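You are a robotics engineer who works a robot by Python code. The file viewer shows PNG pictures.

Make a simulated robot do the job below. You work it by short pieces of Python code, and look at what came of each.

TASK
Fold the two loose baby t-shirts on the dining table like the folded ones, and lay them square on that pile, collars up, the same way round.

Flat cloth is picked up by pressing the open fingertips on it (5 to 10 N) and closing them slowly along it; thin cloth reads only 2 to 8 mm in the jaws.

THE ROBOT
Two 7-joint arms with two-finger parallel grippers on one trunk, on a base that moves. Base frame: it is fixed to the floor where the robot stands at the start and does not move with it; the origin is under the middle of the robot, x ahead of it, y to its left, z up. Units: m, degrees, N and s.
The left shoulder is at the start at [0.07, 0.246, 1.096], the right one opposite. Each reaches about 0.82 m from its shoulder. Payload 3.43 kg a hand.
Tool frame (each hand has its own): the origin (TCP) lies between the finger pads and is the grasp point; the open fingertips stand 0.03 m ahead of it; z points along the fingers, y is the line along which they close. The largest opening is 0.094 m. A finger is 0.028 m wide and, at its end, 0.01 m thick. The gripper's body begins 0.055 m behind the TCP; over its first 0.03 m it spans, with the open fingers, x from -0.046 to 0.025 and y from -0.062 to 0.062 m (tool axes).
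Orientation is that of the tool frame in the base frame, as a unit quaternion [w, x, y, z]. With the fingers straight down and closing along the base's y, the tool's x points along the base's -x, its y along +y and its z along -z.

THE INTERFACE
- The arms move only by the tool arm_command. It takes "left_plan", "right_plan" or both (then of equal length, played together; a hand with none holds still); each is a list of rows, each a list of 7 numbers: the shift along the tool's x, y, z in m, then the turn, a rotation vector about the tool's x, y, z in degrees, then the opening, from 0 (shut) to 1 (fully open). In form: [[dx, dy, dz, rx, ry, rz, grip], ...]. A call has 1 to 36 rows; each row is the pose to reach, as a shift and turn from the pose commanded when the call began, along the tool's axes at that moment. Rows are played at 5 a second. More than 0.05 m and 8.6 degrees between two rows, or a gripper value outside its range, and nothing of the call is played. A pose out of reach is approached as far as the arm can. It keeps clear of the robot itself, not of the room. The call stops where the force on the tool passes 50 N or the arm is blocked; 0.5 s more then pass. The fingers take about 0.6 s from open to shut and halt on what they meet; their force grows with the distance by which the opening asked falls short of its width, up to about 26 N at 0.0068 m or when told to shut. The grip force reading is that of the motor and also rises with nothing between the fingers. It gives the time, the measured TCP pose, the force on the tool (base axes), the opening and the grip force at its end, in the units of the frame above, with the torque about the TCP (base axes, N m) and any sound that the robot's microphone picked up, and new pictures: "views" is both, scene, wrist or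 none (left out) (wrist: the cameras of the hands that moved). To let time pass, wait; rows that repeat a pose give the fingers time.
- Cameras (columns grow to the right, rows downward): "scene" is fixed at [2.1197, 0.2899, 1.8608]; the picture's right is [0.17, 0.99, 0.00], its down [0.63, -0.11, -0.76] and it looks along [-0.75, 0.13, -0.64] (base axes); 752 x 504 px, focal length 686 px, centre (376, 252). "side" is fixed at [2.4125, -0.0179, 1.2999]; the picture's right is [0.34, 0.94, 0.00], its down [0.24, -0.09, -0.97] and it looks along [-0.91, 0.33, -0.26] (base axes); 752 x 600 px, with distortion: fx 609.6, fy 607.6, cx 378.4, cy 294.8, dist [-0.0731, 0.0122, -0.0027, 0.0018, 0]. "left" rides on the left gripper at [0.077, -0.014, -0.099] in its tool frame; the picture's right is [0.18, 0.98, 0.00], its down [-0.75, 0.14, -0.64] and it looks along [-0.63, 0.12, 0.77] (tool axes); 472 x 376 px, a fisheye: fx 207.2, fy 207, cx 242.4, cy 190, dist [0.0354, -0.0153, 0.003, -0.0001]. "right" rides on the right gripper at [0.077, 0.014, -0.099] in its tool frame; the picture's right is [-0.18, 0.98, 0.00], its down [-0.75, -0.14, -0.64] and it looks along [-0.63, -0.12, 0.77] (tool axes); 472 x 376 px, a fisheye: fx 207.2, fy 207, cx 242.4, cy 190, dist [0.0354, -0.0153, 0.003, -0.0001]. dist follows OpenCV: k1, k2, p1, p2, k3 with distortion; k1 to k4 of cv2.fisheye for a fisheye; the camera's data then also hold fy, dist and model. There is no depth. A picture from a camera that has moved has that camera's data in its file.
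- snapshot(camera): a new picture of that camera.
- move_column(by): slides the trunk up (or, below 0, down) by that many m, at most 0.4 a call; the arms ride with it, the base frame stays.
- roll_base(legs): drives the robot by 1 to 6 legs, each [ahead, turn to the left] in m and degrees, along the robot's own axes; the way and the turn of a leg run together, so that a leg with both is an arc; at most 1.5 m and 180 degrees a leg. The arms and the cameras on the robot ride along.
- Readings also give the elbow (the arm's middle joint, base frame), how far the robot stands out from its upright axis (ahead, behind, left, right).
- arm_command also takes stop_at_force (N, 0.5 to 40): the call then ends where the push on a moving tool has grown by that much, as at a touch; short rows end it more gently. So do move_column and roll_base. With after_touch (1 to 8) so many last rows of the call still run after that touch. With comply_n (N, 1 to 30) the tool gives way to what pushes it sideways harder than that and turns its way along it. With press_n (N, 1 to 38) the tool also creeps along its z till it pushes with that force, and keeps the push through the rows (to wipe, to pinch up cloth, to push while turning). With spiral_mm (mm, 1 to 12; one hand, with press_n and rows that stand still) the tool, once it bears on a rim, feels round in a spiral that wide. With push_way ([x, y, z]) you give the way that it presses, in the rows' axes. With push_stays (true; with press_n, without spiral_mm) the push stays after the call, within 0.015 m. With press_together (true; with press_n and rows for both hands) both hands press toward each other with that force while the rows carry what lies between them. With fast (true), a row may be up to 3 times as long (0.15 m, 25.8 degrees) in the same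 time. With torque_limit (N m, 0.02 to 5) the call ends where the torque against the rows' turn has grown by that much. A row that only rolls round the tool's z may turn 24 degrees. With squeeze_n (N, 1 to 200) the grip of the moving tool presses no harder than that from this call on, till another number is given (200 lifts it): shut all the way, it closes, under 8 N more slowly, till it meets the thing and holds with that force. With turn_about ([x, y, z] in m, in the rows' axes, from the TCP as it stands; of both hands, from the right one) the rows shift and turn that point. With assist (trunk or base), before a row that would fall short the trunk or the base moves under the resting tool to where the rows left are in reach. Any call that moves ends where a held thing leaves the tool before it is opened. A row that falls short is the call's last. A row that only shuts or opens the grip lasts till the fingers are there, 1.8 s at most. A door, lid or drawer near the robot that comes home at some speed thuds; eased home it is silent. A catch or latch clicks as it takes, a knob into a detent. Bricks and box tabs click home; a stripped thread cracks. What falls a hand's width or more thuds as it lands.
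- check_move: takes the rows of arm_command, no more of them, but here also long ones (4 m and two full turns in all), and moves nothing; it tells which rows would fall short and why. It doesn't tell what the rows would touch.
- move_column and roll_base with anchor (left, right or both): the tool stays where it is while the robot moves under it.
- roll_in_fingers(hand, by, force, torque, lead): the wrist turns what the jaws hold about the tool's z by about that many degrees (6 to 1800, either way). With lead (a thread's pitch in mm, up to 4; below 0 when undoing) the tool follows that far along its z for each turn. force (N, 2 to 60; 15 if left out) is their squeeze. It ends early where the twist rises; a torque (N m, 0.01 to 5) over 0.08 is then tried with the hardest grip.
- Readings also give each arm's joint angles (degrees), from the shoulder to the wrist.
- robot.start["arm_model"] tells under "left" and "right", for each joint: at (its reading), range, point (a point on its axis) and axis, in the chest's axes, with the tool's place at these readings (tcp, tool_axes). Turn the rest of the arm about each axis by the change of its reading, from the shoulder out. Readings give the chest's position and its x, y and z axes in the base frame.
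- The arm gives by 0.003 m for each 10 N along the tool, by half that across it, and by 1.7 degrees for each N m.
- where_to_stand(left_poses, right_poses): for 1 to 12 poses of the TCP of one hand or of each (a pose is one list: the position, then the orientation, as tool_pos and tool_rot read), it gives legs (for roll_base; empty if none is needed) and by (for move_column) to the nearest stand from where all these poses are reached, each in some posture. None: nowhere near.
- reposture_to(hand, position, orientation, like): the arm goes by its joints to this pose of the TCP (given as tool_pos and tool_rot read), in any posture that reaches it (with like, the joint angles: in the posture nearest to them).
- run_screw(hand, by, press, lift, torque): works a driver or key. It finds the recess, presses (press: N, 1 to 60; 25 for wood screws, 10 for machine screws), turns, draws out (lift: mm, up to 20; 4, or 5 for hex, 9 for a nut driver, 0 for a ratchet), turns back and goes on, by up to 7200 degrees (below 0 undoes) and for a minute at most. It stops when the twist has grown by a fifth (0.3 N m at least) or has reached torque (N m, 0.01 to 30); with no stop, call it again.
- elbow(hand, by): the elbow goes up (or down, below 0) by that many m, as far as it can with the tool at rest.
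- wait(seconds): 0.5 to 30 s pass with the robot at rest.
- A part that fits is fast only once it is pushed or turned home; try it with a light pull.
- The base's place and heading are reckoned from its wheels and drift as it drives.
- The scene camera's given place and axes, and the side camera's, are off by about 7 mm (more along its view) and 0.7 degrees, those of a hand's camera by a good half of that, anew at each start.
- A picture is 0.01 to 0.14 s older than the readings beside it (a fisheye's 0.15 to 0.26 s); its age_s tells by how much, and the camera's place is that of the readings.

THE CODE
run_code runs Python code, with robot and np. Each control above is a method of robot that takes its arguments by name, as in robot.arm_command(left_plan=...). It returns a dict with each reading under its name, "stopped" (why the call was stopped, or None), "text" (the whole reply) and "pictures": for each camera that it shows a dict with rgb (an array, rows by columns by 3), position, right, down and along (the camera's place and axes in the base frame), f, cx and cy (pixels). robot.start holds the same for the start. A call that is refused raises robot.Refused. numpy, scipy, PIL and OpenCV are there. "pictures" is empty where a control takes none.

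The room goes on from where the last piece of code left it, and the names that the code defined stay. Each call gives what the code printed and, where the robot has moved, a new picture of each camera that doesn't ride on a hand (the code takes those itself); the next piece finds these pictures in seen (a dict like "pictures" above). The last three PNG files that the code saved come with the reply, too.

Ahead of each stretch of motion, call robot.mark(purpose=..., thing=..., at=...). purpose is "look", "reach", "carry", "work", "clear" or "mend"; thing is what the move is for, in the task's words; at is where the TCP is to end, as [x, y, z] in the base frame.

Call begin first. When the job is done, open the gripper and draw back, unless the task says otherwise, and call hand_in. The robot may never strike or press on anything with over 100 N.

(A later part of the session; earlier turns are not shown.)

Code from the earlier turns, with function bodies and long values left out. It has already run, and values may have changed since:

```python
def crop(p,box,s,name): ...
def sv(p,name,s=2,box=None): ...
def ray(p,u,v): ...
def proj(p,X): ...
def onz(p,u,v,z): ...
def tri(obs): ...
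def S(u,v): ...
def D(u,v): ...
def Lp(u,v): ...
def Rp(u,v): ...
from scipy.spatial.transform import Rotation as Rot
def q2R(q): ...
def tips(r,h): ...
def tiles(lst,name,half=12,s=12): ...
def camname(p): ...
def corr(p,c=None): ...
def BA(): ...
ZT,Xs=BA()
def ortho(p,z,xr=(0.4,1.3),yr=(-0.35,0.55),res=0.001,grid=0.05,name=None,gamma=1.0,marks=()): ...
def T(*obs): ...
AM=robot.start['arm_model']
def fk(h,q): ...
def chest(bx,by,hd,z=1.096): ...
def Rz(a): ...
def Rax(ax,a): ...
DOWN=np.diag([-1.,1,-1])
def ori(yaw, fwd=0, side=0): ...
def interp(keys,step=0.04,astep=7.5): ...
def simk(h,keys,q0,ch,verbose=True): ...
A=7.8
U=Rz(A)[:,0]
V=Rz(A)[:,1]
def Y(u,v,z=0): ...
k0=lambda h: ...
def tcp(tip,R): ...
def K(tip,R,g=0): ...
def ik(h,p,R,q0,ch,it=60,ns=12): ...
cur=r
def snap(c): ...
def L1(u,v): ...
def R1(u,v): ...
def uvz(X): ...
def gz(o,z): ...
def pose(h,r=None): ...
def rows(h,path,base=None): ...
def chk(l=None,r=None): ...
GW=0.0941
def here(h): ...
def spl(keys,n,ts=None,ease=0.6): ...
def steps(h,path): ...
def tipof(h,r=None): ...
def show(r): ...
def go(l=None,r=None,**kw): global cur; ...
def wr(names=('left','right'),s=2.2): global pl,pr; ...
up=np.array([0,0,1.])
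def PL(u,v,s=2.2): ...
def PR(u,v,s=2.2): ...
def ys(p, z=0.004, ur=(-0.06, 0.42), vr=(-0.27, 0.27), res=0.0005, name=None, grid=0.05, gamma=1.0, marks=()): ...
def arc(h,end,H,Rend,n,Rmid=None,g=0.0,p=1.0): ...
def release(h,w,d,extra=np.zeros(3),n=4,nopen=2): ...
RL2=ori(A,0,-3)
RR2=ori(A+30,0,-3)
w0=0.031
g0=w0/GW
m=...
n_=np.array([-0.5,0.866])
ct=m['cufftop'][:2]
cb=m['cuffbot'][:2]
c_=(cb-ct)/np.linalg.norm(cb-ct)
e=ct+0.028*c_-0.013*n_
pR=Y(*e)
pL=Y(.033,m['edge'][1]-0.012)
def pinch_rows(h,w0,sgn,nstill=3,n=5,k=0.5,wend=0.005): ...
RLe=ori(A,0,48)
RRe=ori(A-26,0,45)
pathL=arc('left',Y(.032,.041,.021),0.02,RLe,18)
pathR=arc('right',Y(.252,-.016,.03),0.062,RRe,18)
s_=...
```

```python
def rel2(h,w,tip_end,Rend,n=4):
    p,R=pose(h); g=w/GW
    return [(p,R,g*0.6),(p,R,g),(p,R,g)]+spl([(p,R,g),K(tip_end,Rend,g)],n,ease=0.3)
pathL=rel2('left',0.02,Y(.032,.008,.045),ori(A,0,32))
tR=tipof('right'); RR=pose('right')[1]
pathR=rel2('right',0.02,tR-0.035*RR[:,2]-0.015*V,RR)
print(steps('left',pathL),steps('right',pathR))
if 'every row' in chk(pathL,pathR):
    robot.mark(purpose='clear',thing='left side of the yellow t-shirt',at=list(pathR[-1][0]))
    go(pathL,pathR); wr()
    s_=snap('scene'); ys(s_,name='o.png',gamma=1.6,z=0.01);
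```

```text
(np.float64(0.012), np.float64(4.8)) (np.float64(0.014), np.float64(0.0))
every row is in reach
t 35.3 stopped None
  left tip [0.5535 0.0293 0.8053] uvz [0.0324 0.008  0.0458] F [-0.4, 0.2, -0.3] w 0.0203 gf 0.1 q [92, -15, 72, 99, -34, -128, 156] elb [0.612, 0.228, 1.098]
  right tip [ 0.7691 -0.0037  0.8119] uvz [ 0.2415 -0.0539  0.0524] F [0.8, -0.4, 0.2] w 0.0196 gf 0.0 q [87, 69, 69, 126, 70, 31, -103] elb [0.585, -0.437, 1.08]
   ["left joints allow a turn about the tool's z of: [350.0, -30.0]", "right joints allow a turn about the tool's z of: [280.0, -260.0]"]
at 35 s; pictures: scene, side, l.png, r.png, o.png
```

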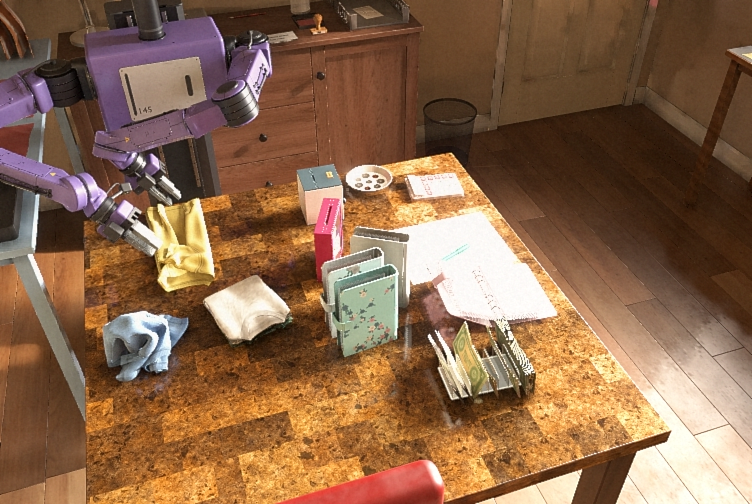

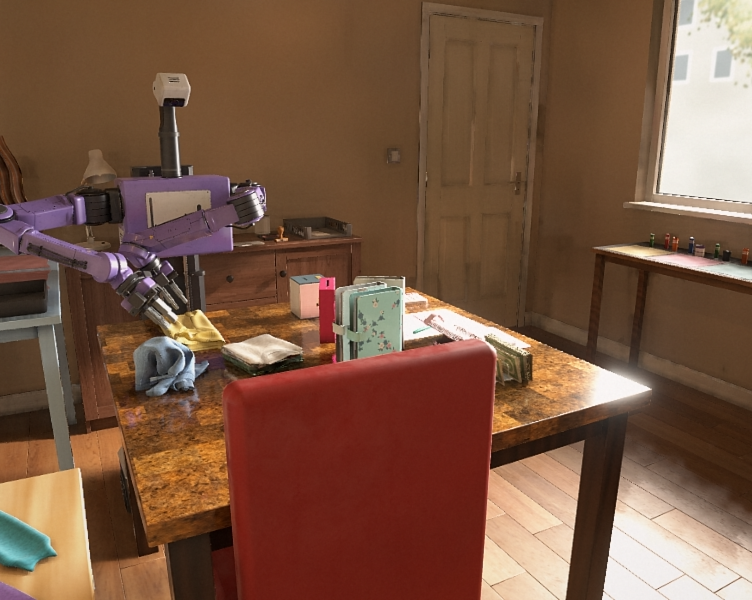

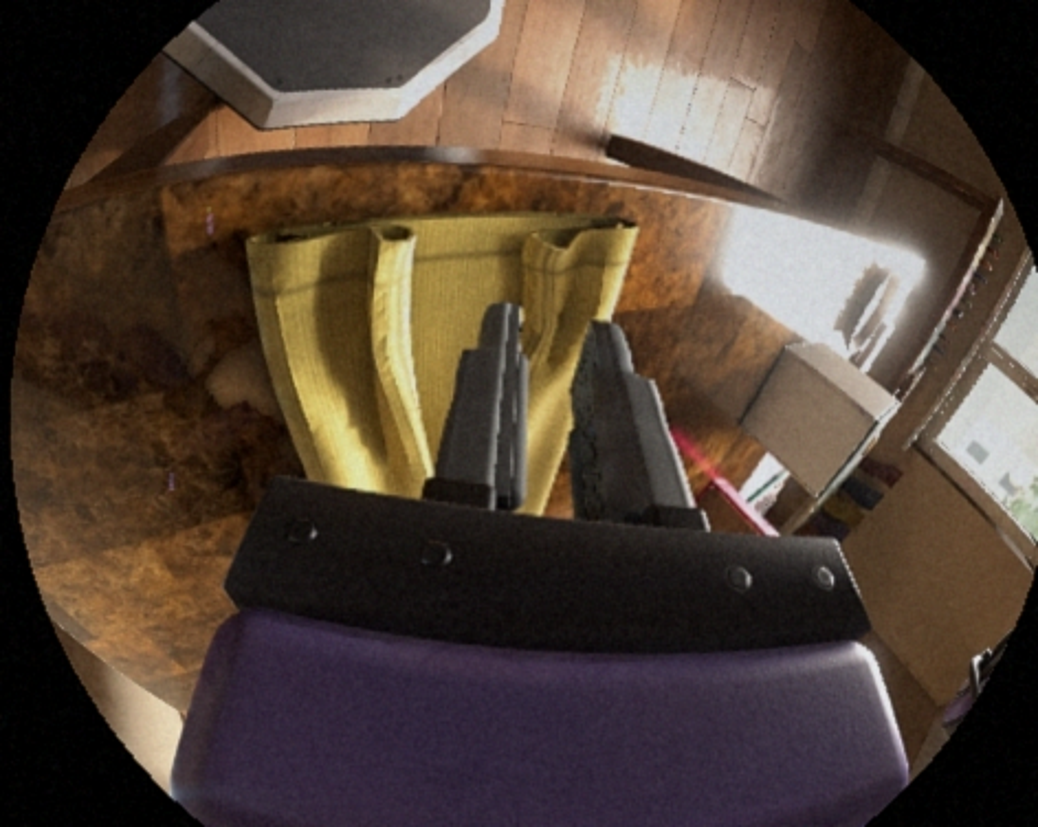

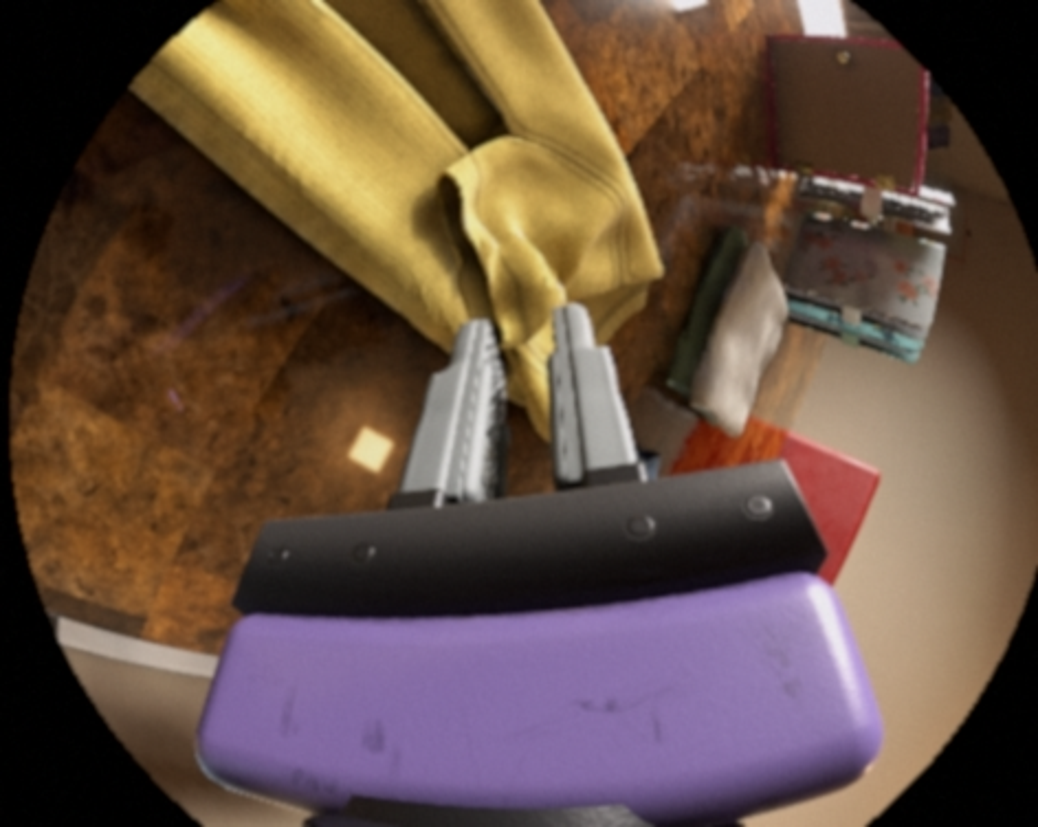

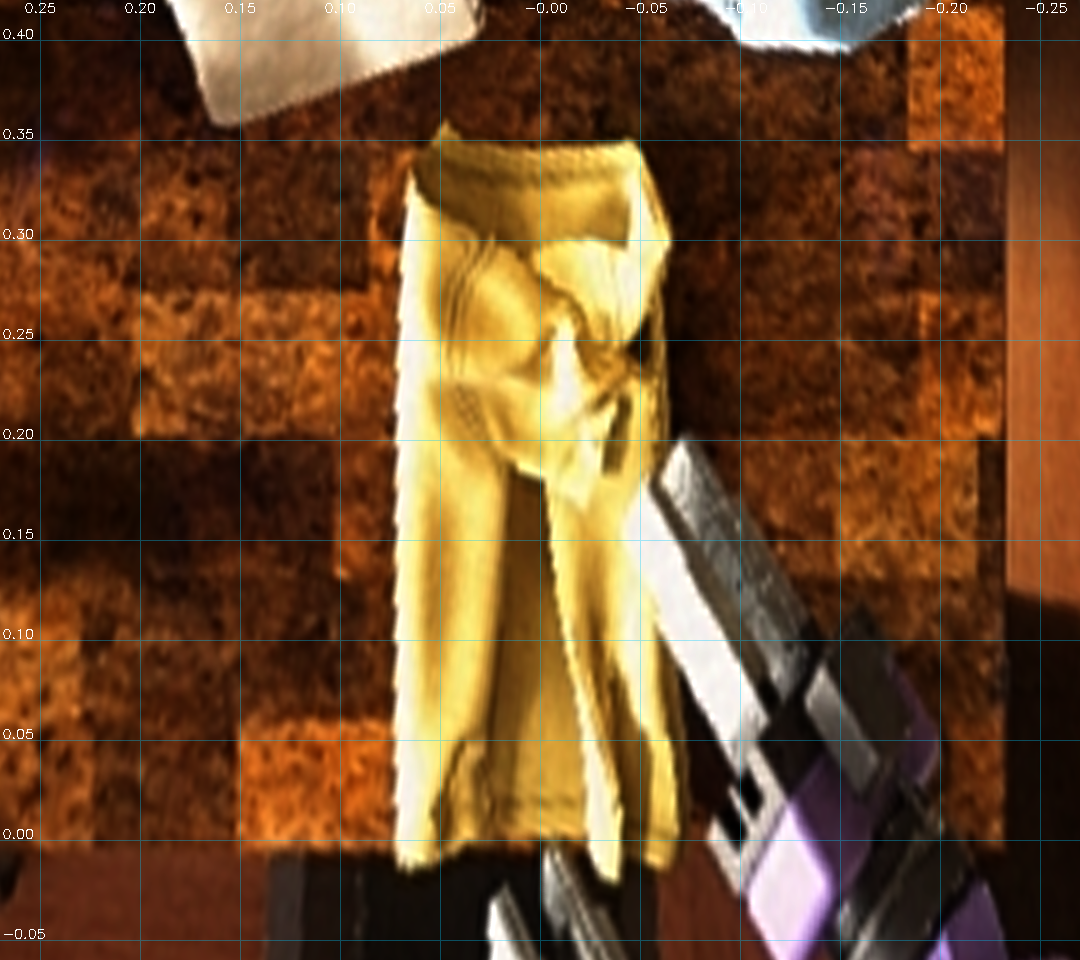

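```python
sd_=snap('side'); sv(s_,'a.png',9,(130,190,250,300)); sv(sd_,'b.png',11,(130,295,240,365))
for n,o in [('hemRfold',PL(247,238)),('hemLfold',PL(638,224)),('hem mid',PL(460,215)),('tedge',PL(460,163))]: print(n,uvz(gz(o,ZT+0.008)),uvz(gz(o,ZT+0.001)))
def hemori(sgn,lean=0,out=7):
    # sgn +1 left hand (camera to the left), -1 right hand; lean: fingers lean toward +u; out: hand leans outward
    return Rz(A)@Rax([0,1,0],-lean)@Rax([1,0,0],-sgn*out)@Rz(-90*sgn)@DOWN
Lk=[K(Y(.02,.04,.05),ori(A-20,0,10)),K(Y(.015,.046,.04),ori(A-55,0,0)),K(Y(.012,.046,.03),hemori(1,6)),K(Y(.012,.046,.004),hemori(1,6)),K(Y(.17,.046,.14),hemori(1,0)),K(Y(.32,.046,.035),hemori(1,-20))]
for name,mid in [('short',[K(Y(.15,-.1,.06),ori(A+10,0,25)),K(Y(.05,-.1,.05),ori(A+55,0,0))]),('long',[K(Y(.2,-.12,.06),ori(A-110,0,0)),K(Y(.08,-.14,.05),ori(A-190,0,0))])]:
    Rk=mid+[K(Y(.012,-.046,.03),hemori(-1,6)),K(Y(.012,-.046,.004),hemori(-1,6)),K(Y(.17,-.046,.14),hemori(-1,0)),K(Y(.32,-.046,.035),hemori(-1,-20))]
    print(name); chk(Lk,Rk)
```

```text
hemRfold [-0.0015 -0.0784  0.008 ] [ 0.0008 -0.0785  0.001 ]
hemLfold [-0.0014  0.0773  0.008 ] [0.0009 0.0851 0.001 ]
hem mid [-0.0031 -0.009   0.008 ] [-0.0008 -0.0056  0.001 ]
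tedge [-0.0212 -0.0116  0.008 ] [-0.0199 -0.0083  0.001 ]
short
left hand would fall short: row 1, 2, 3 (row 1: the arm would meet the robot's body; short by 0.025 m and 17.0 degrees; another posture of the arm reaches the last pose; with assist the robot looks for a place from which the rows are in reach)
right hand would fall short: row 2, 3, 4, 5, 6 (row 2: joint 4 at its end (1 is at the shoulder); short by 0.031 m and 15.0 degrees; another posture of the arm reaches the last pose; with assist the robot looks for a place from which the rows are in reach)
long
left hand would fall short: row 1, 2, 3 (row 1: the arm would meet the robot's body; short by 0.026 m and 17.0 degrees; another posture of the arm reaches the last pose; with assist the robot looks for a place from which the rows are in reach)
right hand would fall short: row 2, 3, 4, 5 (row 2: joint 4 at its end (1 is at the shoulder); short by 0.019 m and 11.0 degrees; another posture of the arm reaches the last pose; with assist the robot looks for a place from which the rows are in reach)
at 35 s; pictures: scene, side, a.png, b.png
```

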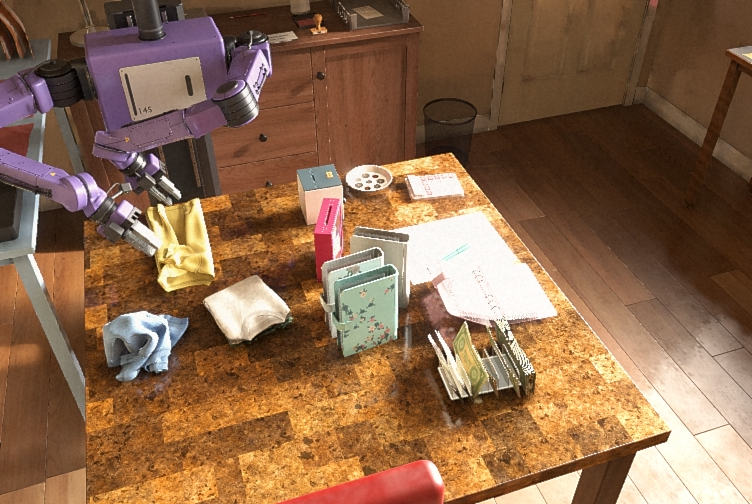

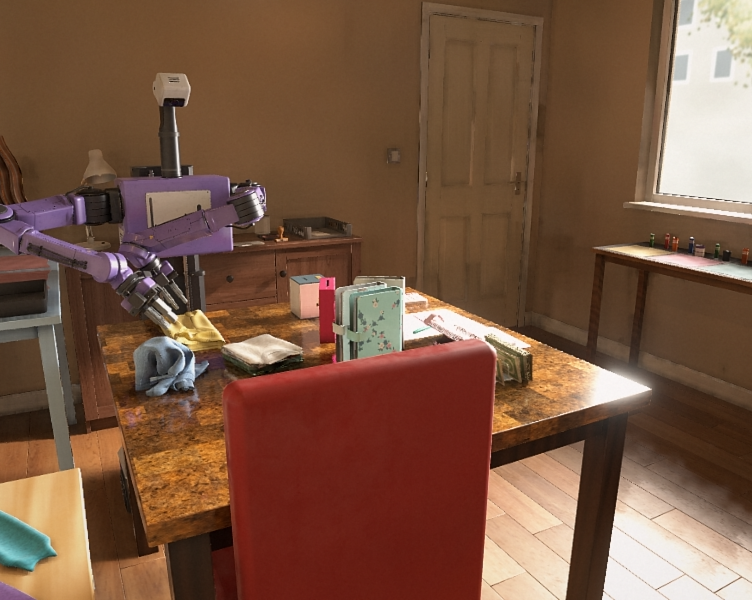

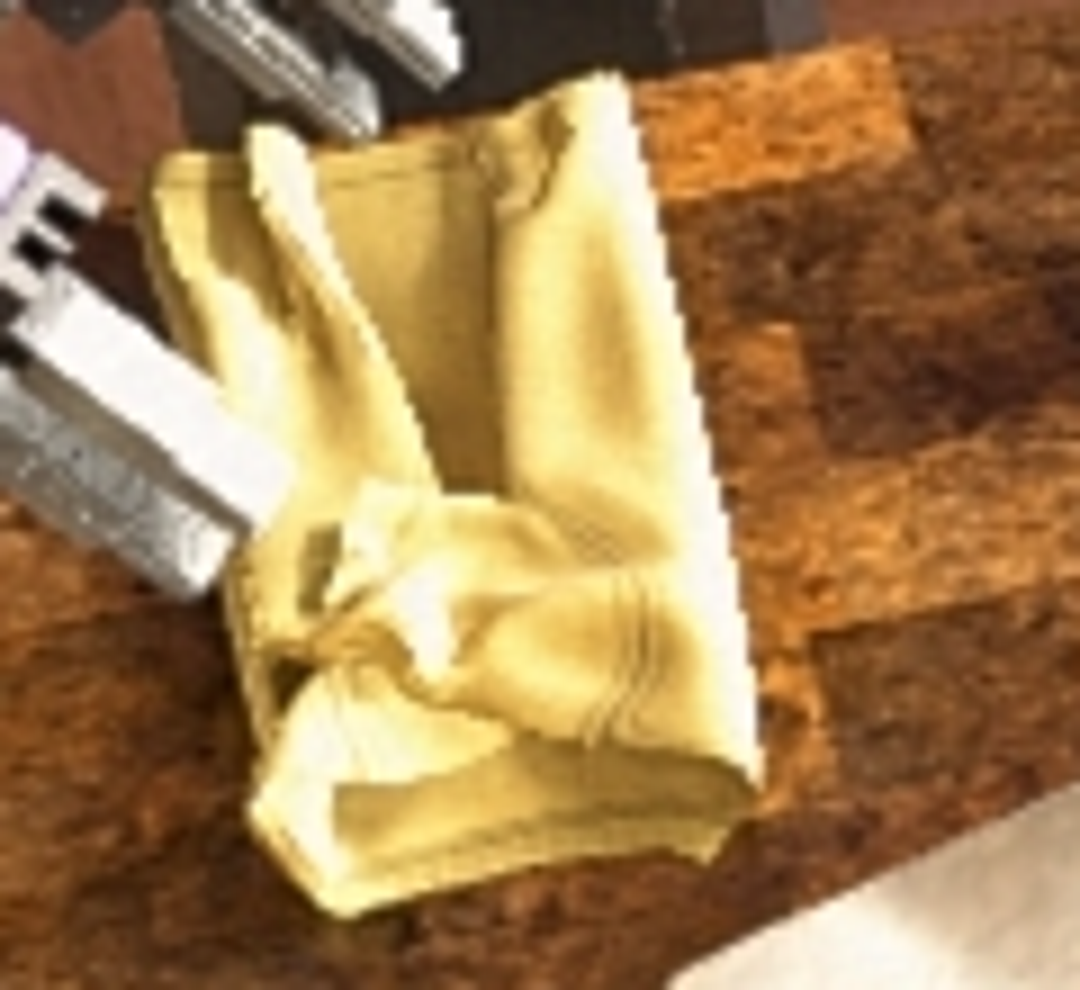

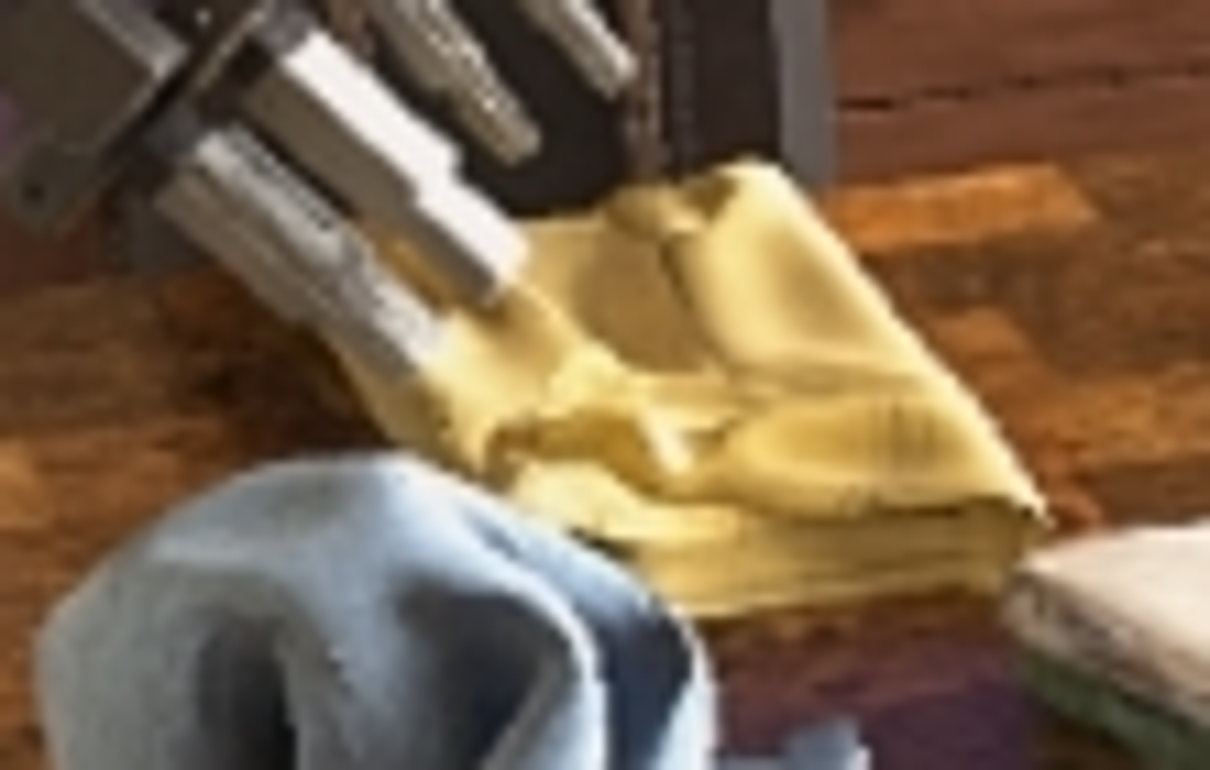

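```python
print(cur['chest position'])
tailL=[K(Y(.012,.046,.02),hemori(1,4,5)),K(Y(.012,.046,.004),hemori(1,4,5)),K(Y(.06,.046,.08),hemori(1,0,5)),K(Y(.17,.046,.13),hemori(1,-5,5)),K(Y(.32,.046,.035),hemori(1,-20,5))]
tailR=[K(Y(.012,-.046,.02),hemori(-1,4,5)),K(Y(.012,-.046,.004),hemori(-1,4,5)),K(Y(.06,-.046,.08),hemori(-1,0,5)),K(Y(.17,-.046,.13),hemori(-1,-5,5)),K(Y(.32,-.046,.035),hemori(-1,-20,5))]
midL=[K(Y(.04,.06,.05),ori(A-20,0,10)),K(Y(.04,.08,.045),ori(A-55,0,0))]
print('left alone'); chk(midL+tailL,None)
for name,mid in [('short',[K(Y(.2,-.1,.06),ori(A+10,0,25)),K(Y(.12,-.08,.05),ori(A+70,0,0))]),('long',[K(Y(.22,-.1,.06),ori(A-110,0,0)),K(Y(.14,-.1,.05),ori(A-210,0,0))])]:
    print(name); chk(midL+tailL,mid+tailR)
```

```text
[0.3, 0.026, 1.0961]
left alone
every row is in reach
short
right hand would fall short: row 3, 4, 5 (row 3: joint 4 at its end (1 is at the shoulder); short by 0.06 m and 11.0 degrees; another posture of the arm reaches the last pose; with assist the robot looks for a place from which the rows are in reach)
long
right hand would fall short: row 2, 3, 4, 5, 6, 7 (row 2: joint 7 at its end (1 is at the shoulder); short by 0.036 m and 118.0 degrees; another posture of the arm reaches the last pose; with assist the robot looks for a place from which the rows are in reach)
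at 35 s; pictures: scene, side
```

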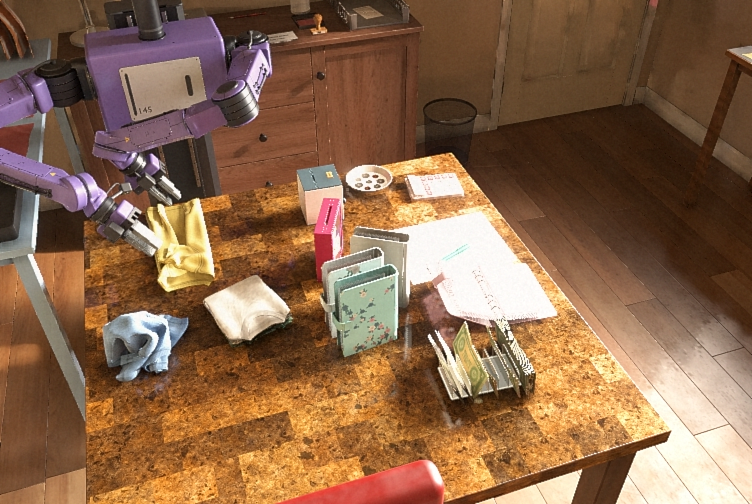

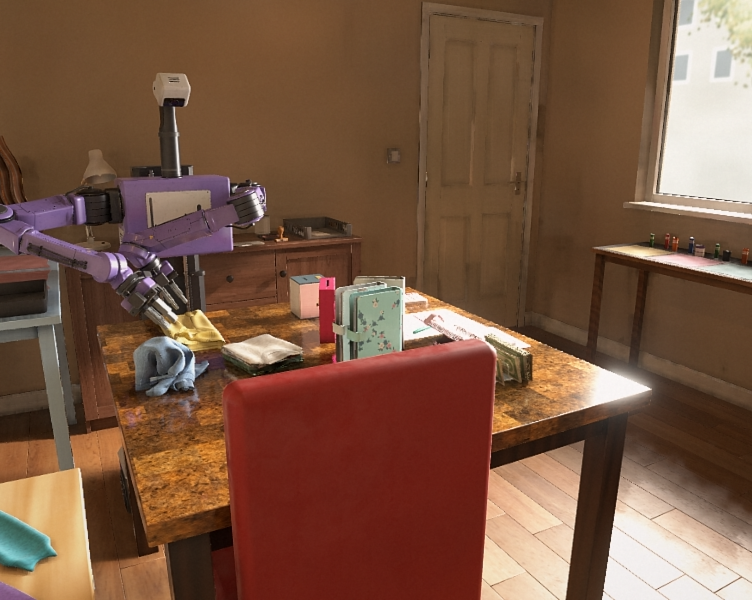

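```python
for q4 in (144,140,135,10,2):
    q=np.array(AM['right']['at']);q[3]=q4; _,_,pts,_=fk('right',q); print(q4,np.linalg.norm(pts[5]-pts[1]).round(3))
def CH(dz=0):
    return np.array(cur['chest position'])+[0,0,dz],np.array(cur['chest axes']).T
def wd(h,k,dz=0):
    c,Rc=CH(dz); s=c+Rc@np.array(AM[h]['point'][1]); return round(float(np.linalg.norm(k[0]-0.19*k[1][:,2]-s)),3)
for dz in(0,0.05,0.08,0.12): print(dz,[wd('left',k,dz) for k in tailL],[wd('right',k,dz) for k in tailR])
rng=np.random.default_rng(0)
def allik(h,k,dz=0,n=25):
    rg=np.array(AM[h]['range']); out=[]
    for i in range(n):
        q0=np.array([100,20,55,110,0,0,0.])+rng.uniform(-1,1,7)*[30,20,20,20,150,120,160]
        q,e,pts=ik(h,k[0],k[1],q0,CH(dz),it=120,ns=40)
        if e<1e-3 and not any(np.abs(q-o[0]).max()<25 for o in out): out.append((q,pts))
    return out
for k in (tailR[1],tailR[-1]):
    for dz in (0,0.07):
        print('dz',dz)
        for q,pts in allik('right',k,dz): print('  ',q.round(),pts[3].round(2))
```

```text
144 0.253
140 0.272
135 0.297
10 0.627
2 0.625
0 [0.289, 0.295, 0.315, 0.413, 0.605] [0.218, 0.226, 0.246, 0.357, 0.561]
0.05 [0.309, 0.317, 0.324, 0.415, 0.615] [0.245, 0.255, 0.259, 0.359, 0.572]
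0.08 [0.325, 0.334, 0.334, 0.419, 0.622] [0.264, 0.275, 0.27, 0.364, 0.58]
0.12 [0.348, 0.359, 0.35, 0.427, 0.635] [0.293, 0.305, 0.29, 0.373, 0.593]
dz 0
dz 0.07
   [ 109.   10.   33.  141.   33.   50. -138.] [ 0.69 -0.19  1.24]
   [  9.  45. 115. 141. -15. 116. 129.] [ 0.49 -0.38  0.95]
   [ 123.  -13.   29.  141.   25.   31. -101.] [ 0.64 -0.08  1.3 ]
   [  74.   42.   58.  141. -113.  -85.   46.] [ 0.66 -0.34  1.09]
   [ 104.   18.   36.  141. -117.  -58.   62.] [ 0.7  -0.23  1.21]
   [ 43.  49.  86. 141.   3. 102. 154.] [ 0.59 -0.38  1.01]
dz 0
   [ 96.  18.  61.  64. -25. -97. -21.] [ 0.7  -0.22  1.11]
   [109.   7.  34.  64.  -1. -85. -37.] [ 0.69 -0.17  1.17]
   [103.  14.  48.  64. 112.  90.  98.] [ 0.7  -0.2   1.14]
   [111.   3.  26.  64. 139.  83.  90.] [ 0.69 -0.16  1.18]
dz 0.07
   [ 73.  19.  90.  57.  62. 107.  96.] [ 0.69 -0.22  1.08]
   [ 98.   7.  37.  57.  -9. -81. -39.] [ 0.7  -0.17  1.18]
   [ 83.  17.  71.  57. -38. -97. -22.] [ 0.7  -0.21  1.12]
   [ 95.  10.  45.  57. 115.  84.  97.] [ 0.7  -0.18  1.17]
   [104.  -7.  11.  57.  22. -77. -55.] [ 0.68 -0.11  1.21]
at 35 s; pictures: none, as the robot has not moved
```

```python
robot.mark(purpose='reach',thing='hem of the yellow t-shirt',at=list(tailR[1][0]))
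cur=robot.move_column(by=0.085); show(cur)
def rows(h,path,base=None):
    p0,R0=base or pose(h); out=[]; prev=np.zeros(3)
    for p,R,g in path:
        rv=Rot.from_matrix(R0.T@R).as_rotvec(); a=np.linalg.norm(rv)
        if a>1e-6:
            c=[rv*(1+2*np.pi*k/a) for k in(-1,0,1)]; rv=min(c,key=lambda x:np.linalg.norm(x-prev))
        prev=rv
        out.append([*map(float,R0.T@(np.array(p)-p0)),*map(float,np.degrees(rv)),float(np.clip(g,0,1))])
    return out
tailL[-1]=K(Y(.32,.046,.035),hemori(1,-14,5))
midL=[K(Y(.04,.06,.10),ori(A-20,0,10)),K(Y(.04,.07,.06),ori(A-60,0,0))]
for name,mid in [('short',[K(Y(.2,-.1,.11),ori(A+10,0,25)),K(Y(.10,-.08,.06),ori(A+70,0,0))]),('long',[K(Y(.22,-.1,.11),ori(A-110,0,0)),K(Y(.12,-.1,.06),ori(A-210,0,0))])]:
    print(name); chk(midL+tailL,mid+tailR)
```

```text
t 37.1 stopped None
  left tip [0.5536 0.0293 0.8899] uvz [0.0325 0.0079 0.1304] F [-0.7, -0.1, -0.4] w 0.0203 gf 0.0 q [92, -15, 72, 99, -34, -128, 157] elb [0.612, 0.228, 1.18]
  right tip [ 0.7691 -0.0036  0.8967] uvz [ 0.2415 -0.0538  0.1372] F [1.0, -0.9, -0.1] w 0.0196 gf 0.0 q [86, 69, 71, 126, 70, 32, -103] elb [0.584, -0.438, 1.162]
short
right hand would fall short: row 6, 7 (row 6: joint 7 at its end (1 is at the shoulder); short by 0.1 m and 5.0 degrees; another posture of the arm reaches the last pose; with assist the robot looks for a place from which the rows are in reach)
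long
every row is in reach
at 37 s; pictures: scene, side
```

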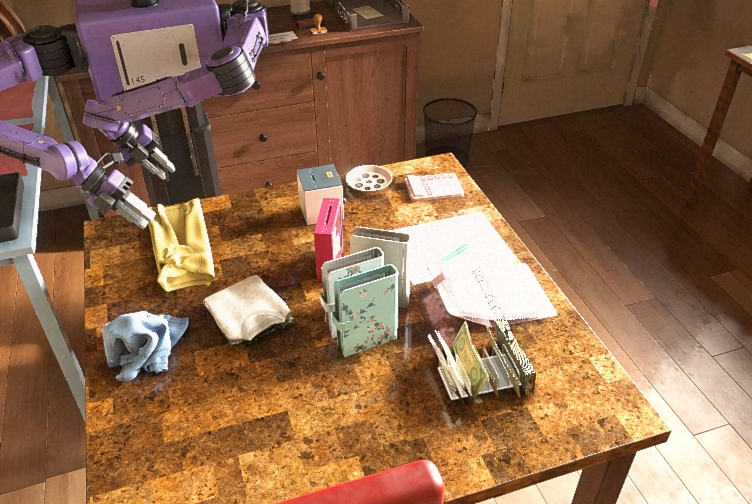

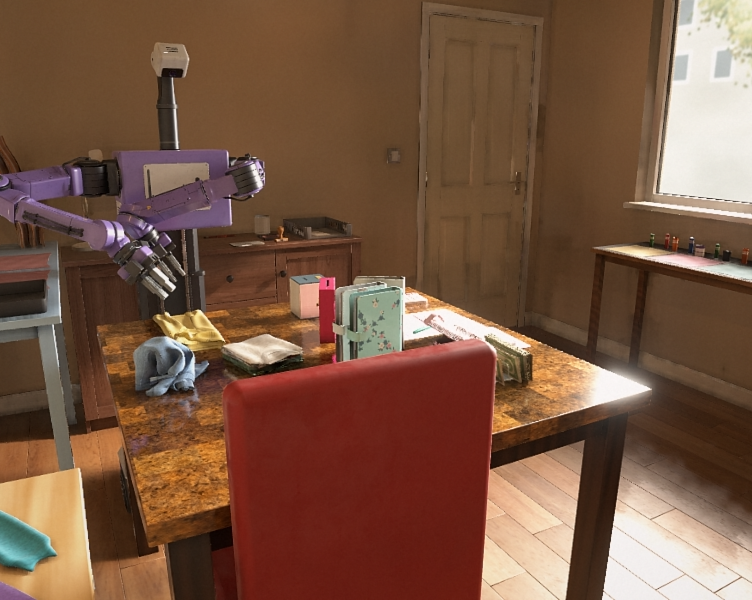

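```python
w0=0.034; g0=w0/GW
HL=hemori(1,5,5); HR=hemori(-1,5,5)
pL=Y(.013,.047); pR=Y(.013,-.048)
midL=[K(Y(.04,.06,.10),ori(A-20,0,10),g0),K(Y(.03,.07,.06),ori(A-60,0,0),g0)]
midR=[K(Y(.22,-.1,.11),ori(A-110,0,0),g0),K(Y(.11,-.095,.06),ori(A-210,0,0),g0)]
pathL=spl([here('left')]+midL+[K(pL+0.028*up,HL,g0)],26,ts=[0,1,2,3],ease=0.5)
pathR=spl([here('right')]+midR+[K(pR+0.028*up,HR,g0)],26,ts=[0,1.1,2.2,3],ease=0.5)
print(steps('left',pathL),steps('right',pathR))
if 'every row' in chk(pathL,pathR):
    go(pathL,pathR,fast=True); wr()
```

```text
(np.float64(0.008), np.float64(7.1)) (np.float64(0.023), np.float64(15.7))
every row is in reach
t 42.7 stopped None
  left tip [0.5287 0.0646 0.7877] uvz [0.0126 0.0464 0.0282] F [0.5, 0.0, 0.3] w 0.0343 gf 0.1 q [51, 26, 81, 130, -104, -108, 47] elb [0.515, 0.418, 1.008]
  right tip [ 0.5418 -0.028   0.788 ] uvz [ 0.013  -0.0472  0.0285] F [0.6, -0.3, 0.1] w 0.0325 gf 0.2 q [48, 50, 82, 143, 4, 102, 156] elb [0.597, -0.376, 1.037]
   ["left joints allow a turn about the tool's z of: [220.0, -130.0]", "right joints allow a turn about the tool's z of: [80.0, -350.0]"]
at 43 s; pictures: scene, side, l.png, r.png
```

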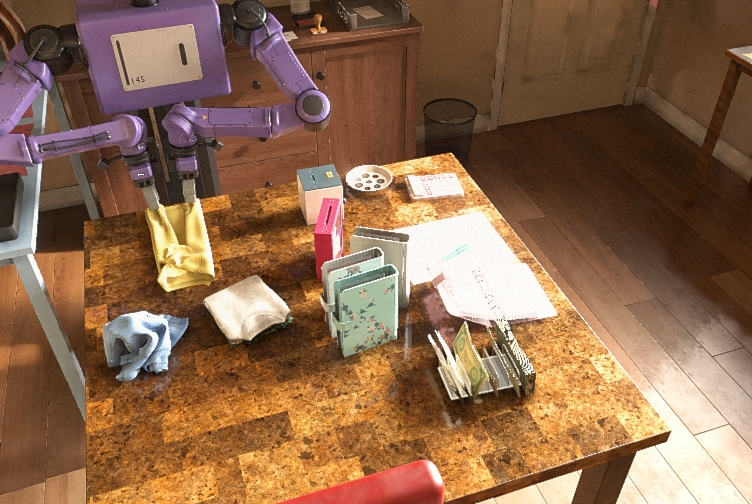

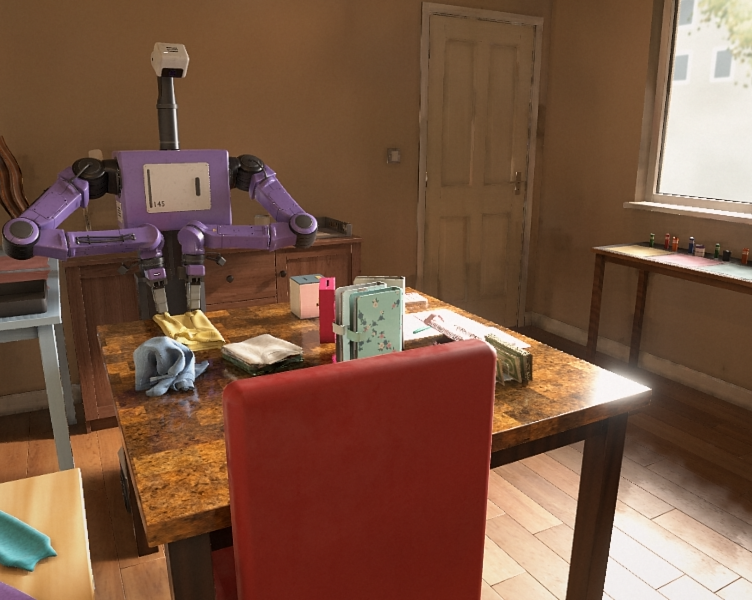

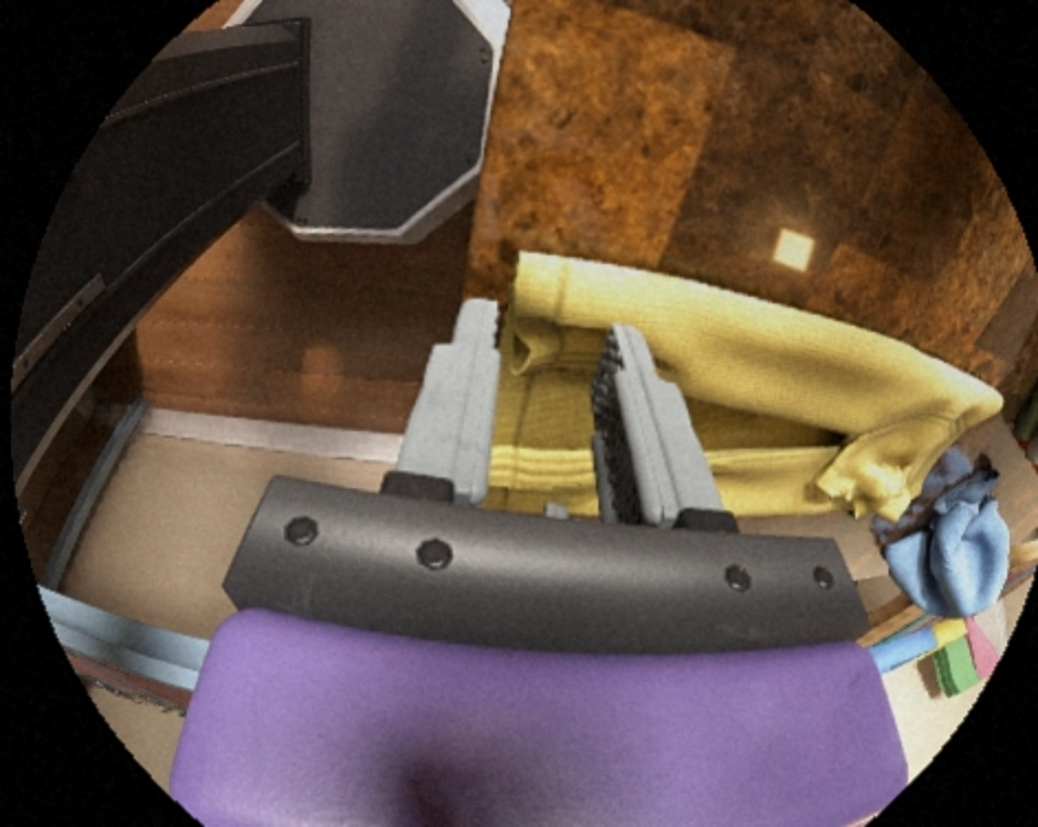

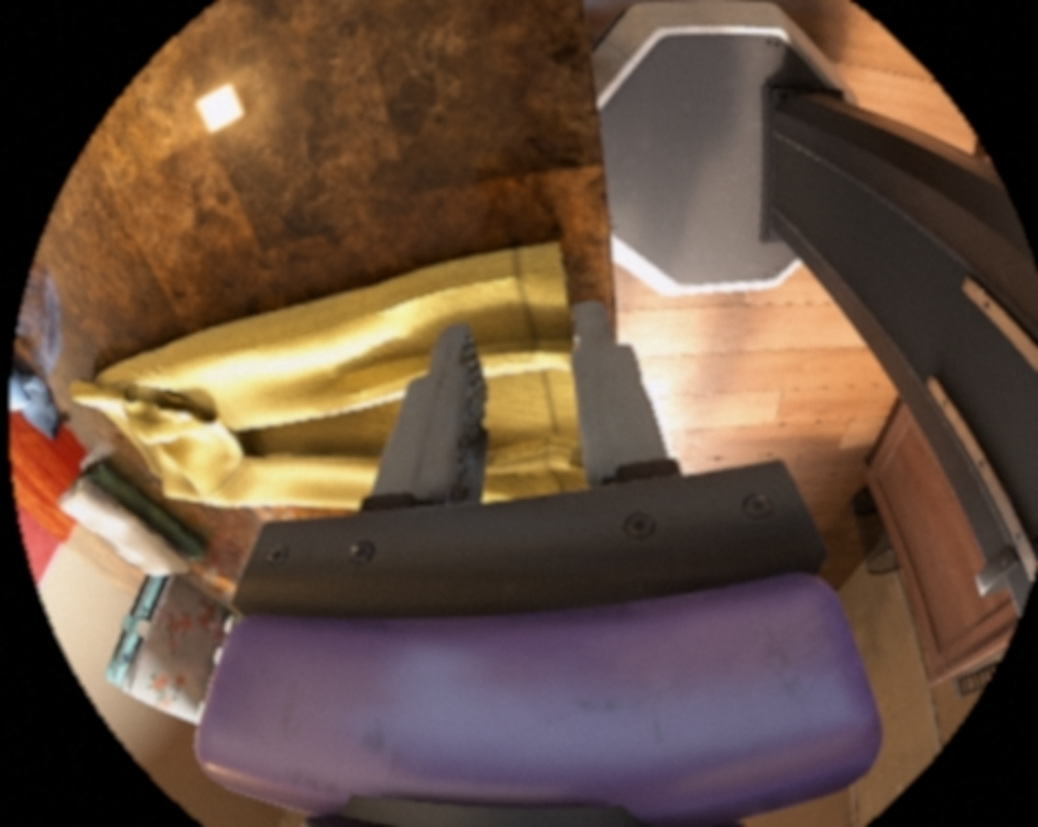

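```python
for n,o in [('Lcorner',PL(519,252)),('Lhem',PL(510,345)),('Rcorner',PR(560,241)),('Rhem',PR(569,320)),('tedgeL',PL(470,260)),('tedgeR',PR(612,260))]: print(n,uvz(gz(o,ZT+0.005)))
pL=Y(.0125,.049); pR=Y(.0125,-.051)
aL=spl([here('left'),K(pL+0.009*up,HL,g0)],3); aR=spl([here('right'),K(pR+0.009*up,HR,g0)],3)
if 'every row' in chk(aL+[K(pL+0.002*up,HL)]+tailL[2:],aR+[K(pR+0.002*up,HR)]+tailR[2:]):
    go(aL,aR)
    print(pose('left')[1][:,1]@U,pose('right')[1][:,1]@U)
    sL=int(np.sign(pose('left')[1][:,1]@U)); sR=int(np.sign(pose('right')[1][:,1]@U))
    go(pinch_rows('left',w0,sL,k=0.55,wend=0.008),pinch_rows('right',w0,sR,k=0.55,wend=0.008),press_n=7); wr()
    s_=snap('scene'); ys(s_,name='o.png',gamma=1.6,z=0.01);
```

```text
Lcorner [0.0034 0.0708 0.005 ]
Lhem [0.0064 0.0308 0.005 ]
Rcorner [-0.0008 -0.0766  0.005 ]
Rhem [ 0.0007 -0.044   0.005 ]
tedgeL [-0.0129  0.0656  0.005 ]
tedgeR [-0.0176 -0.0672  0.005 ]
every row is in reach
t 43.8 stopped None
  left tip [0.5281 0.0676 0.7684] uvz [0.0124 0.0494 0.0089] F [0.4, 0.2, 0.2] w 0.0343 gf 0.1 q [50, 27, 79, 128, -109, -105, 45] elb [0.509, 0.42, 1.003]
  right tip [ 0.5413 -0.0317  0.7685] uvz [ 0.012  -0.0508  0.009 ] F [0.2, -0.1, 0.6] w 0.0325 gf 0.1 q [44, 50, 82, 140, 2, 99, 156] elb [0.588, -0.38, 1.029]
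   ["left joints allow a turn about the tool's z of: [230.0, -190.0]", "right joints allow a turn about the tool's z of: [80.0, -340.0]"]
0.9960690060212267 -0.9957406025635389
t 46.7 stopped None
  left tip [0.5421 0.0689 0.7639] uvz [0.0265 0.0488 0.0044] F [-0.3, -0.9, 5.8] w 0.0038 gf 25.5 q [51, 27, 80, 126, -108, -102, 42] elb [0.513, 0.421, 1.007]
  right tip [ 0.5549 -0.0284  0.7647] uvz [ 0.026  -0.0494  0.0052] F [-1.3, -0.4, 8.6] w 0.0046 gf 26.5 q [45, 50, 83, 138, 4, 97, 155] elb [0.589, -0.379, 1.031]
   ["left joints allow a turn about the tool's z of: [220.0, -190.0]", "right joints allow a turn about the tool's z of: [80.0, -350.0]"]
at 47 s; pictures: scene, side, l.png, r.png, o.png
```

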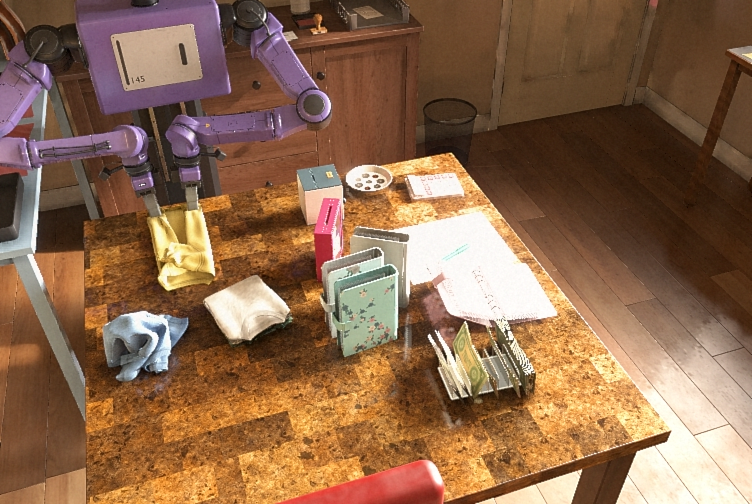

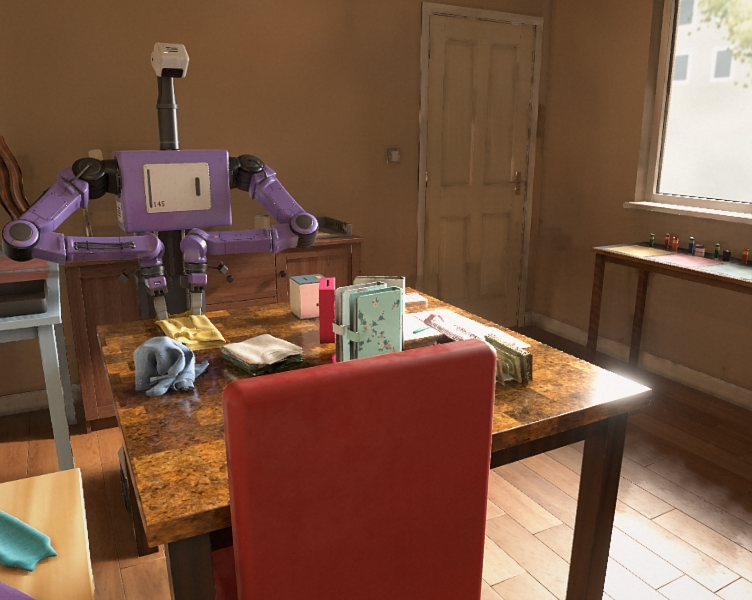

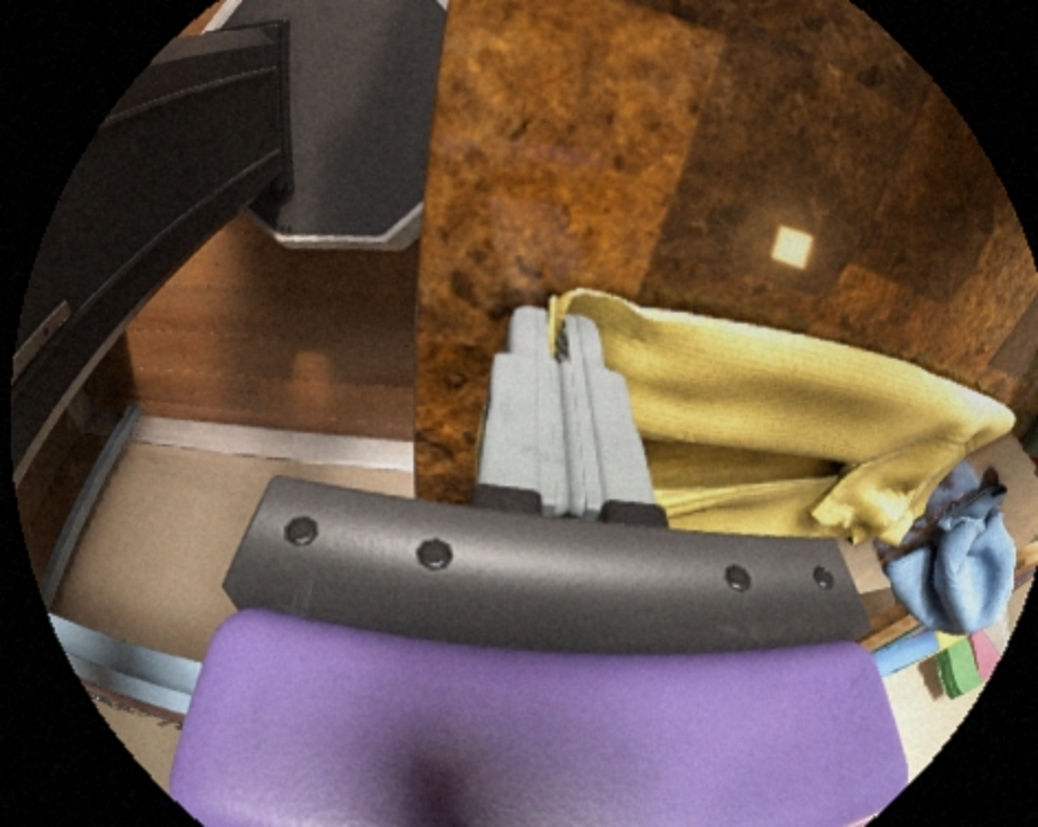

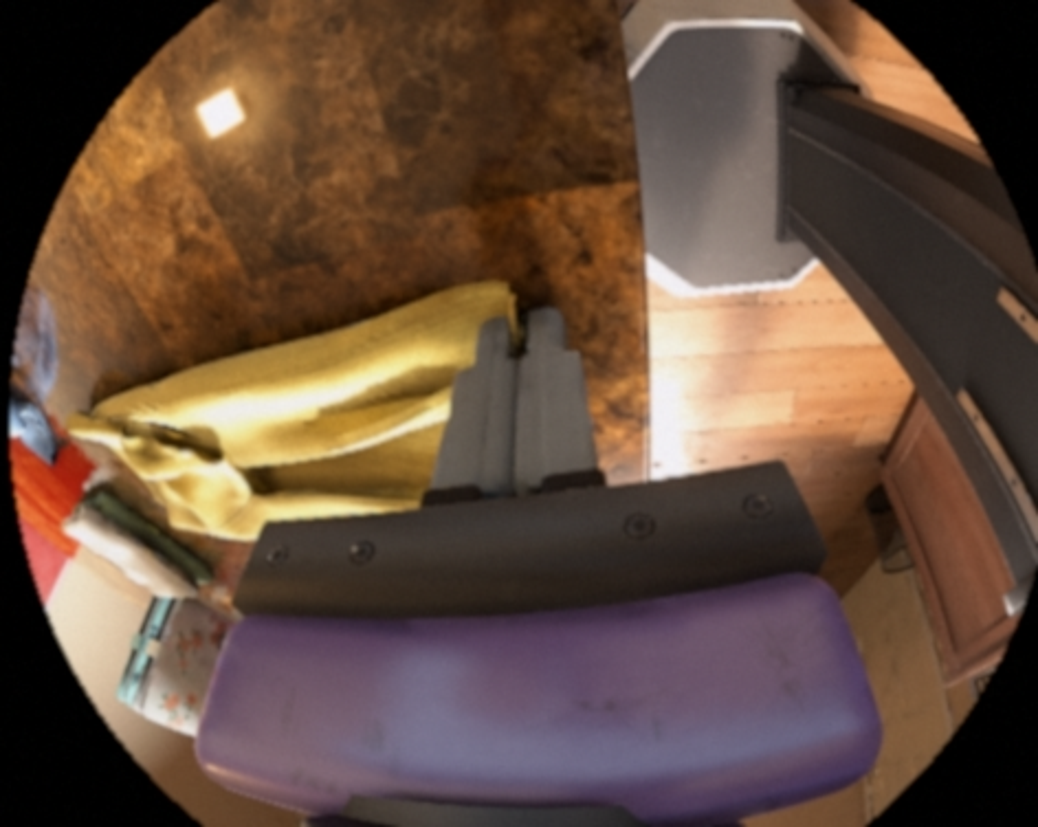

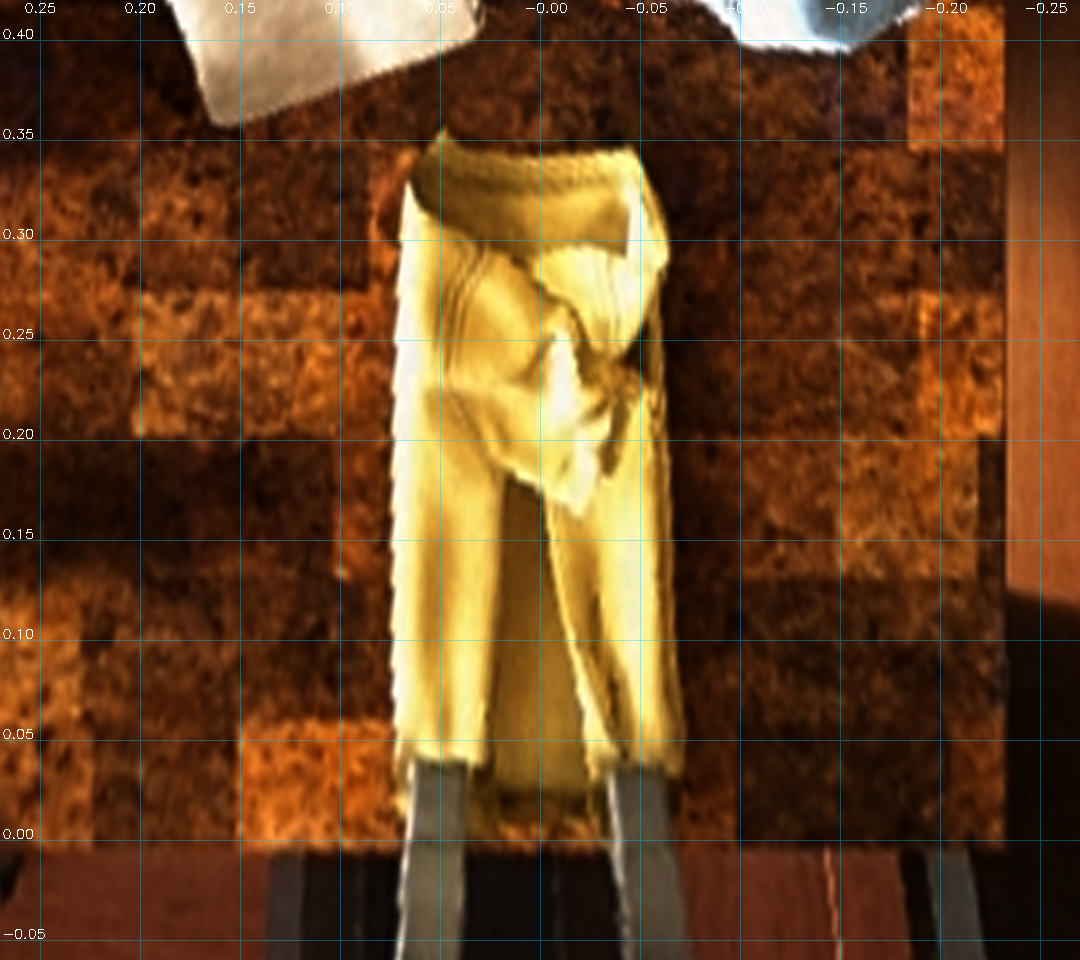

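```python
pathL=arc('left',Y(.312,.049,.036),0.108,hemori(1,-15,5),24,Rmid=hemori(1,-8,5))
pathR=arc('right',Y(.312,-.048,.036),0.108,hemori(-1,-20,5),24,Rmid=hemori(-1,-10,5))
print(steps('left',pathL),steps('right',pathR))
if 'every row' in chk(pathL,pathR):
    robot.mark(purpose='work',thing='fold the yellow t-shirt in half, hem to collar',at=list(pathL[-1][0]))
    go(pathL,pathR); wr()
    s_=snap('scene'); ys(s_,name='o.png',gamma=1.6,z=0.004);
```

```text
(np.float64(0.029), np.float64(1.6)) (np.float64(0.029), np.float64(1.9))
every row is in reach
t 52.2 stopped None
  left tip [0.8257 0.1098 0.7937] uvz [0.313  0.0508 0.0342] F [-1.3, -0.4, -0.2] w 0.0035 gf 26.6 q [66, 0, 103, 46, -67, -108, -13] elb [0.593, 0.301, 1.068]
  right tip [0.8397 0.0102 0.7916] uvz [ 0.3133 -0.0497  0.0321] F [-0.1, 0.4, 0.4] w 0.0046 gf 25.8 q [67, 20, 97, 58, 54, 109, 96] elb [0.682, -0.226, 1.076]
   ["left joints allow a turn about the tool's z of: [160.0, -190.0]", "right joints allow a turn about the tool's z of: [80.0, -270.0]"]
at 52 s; pictures: scene, side, l.png, r.png, o.png
```

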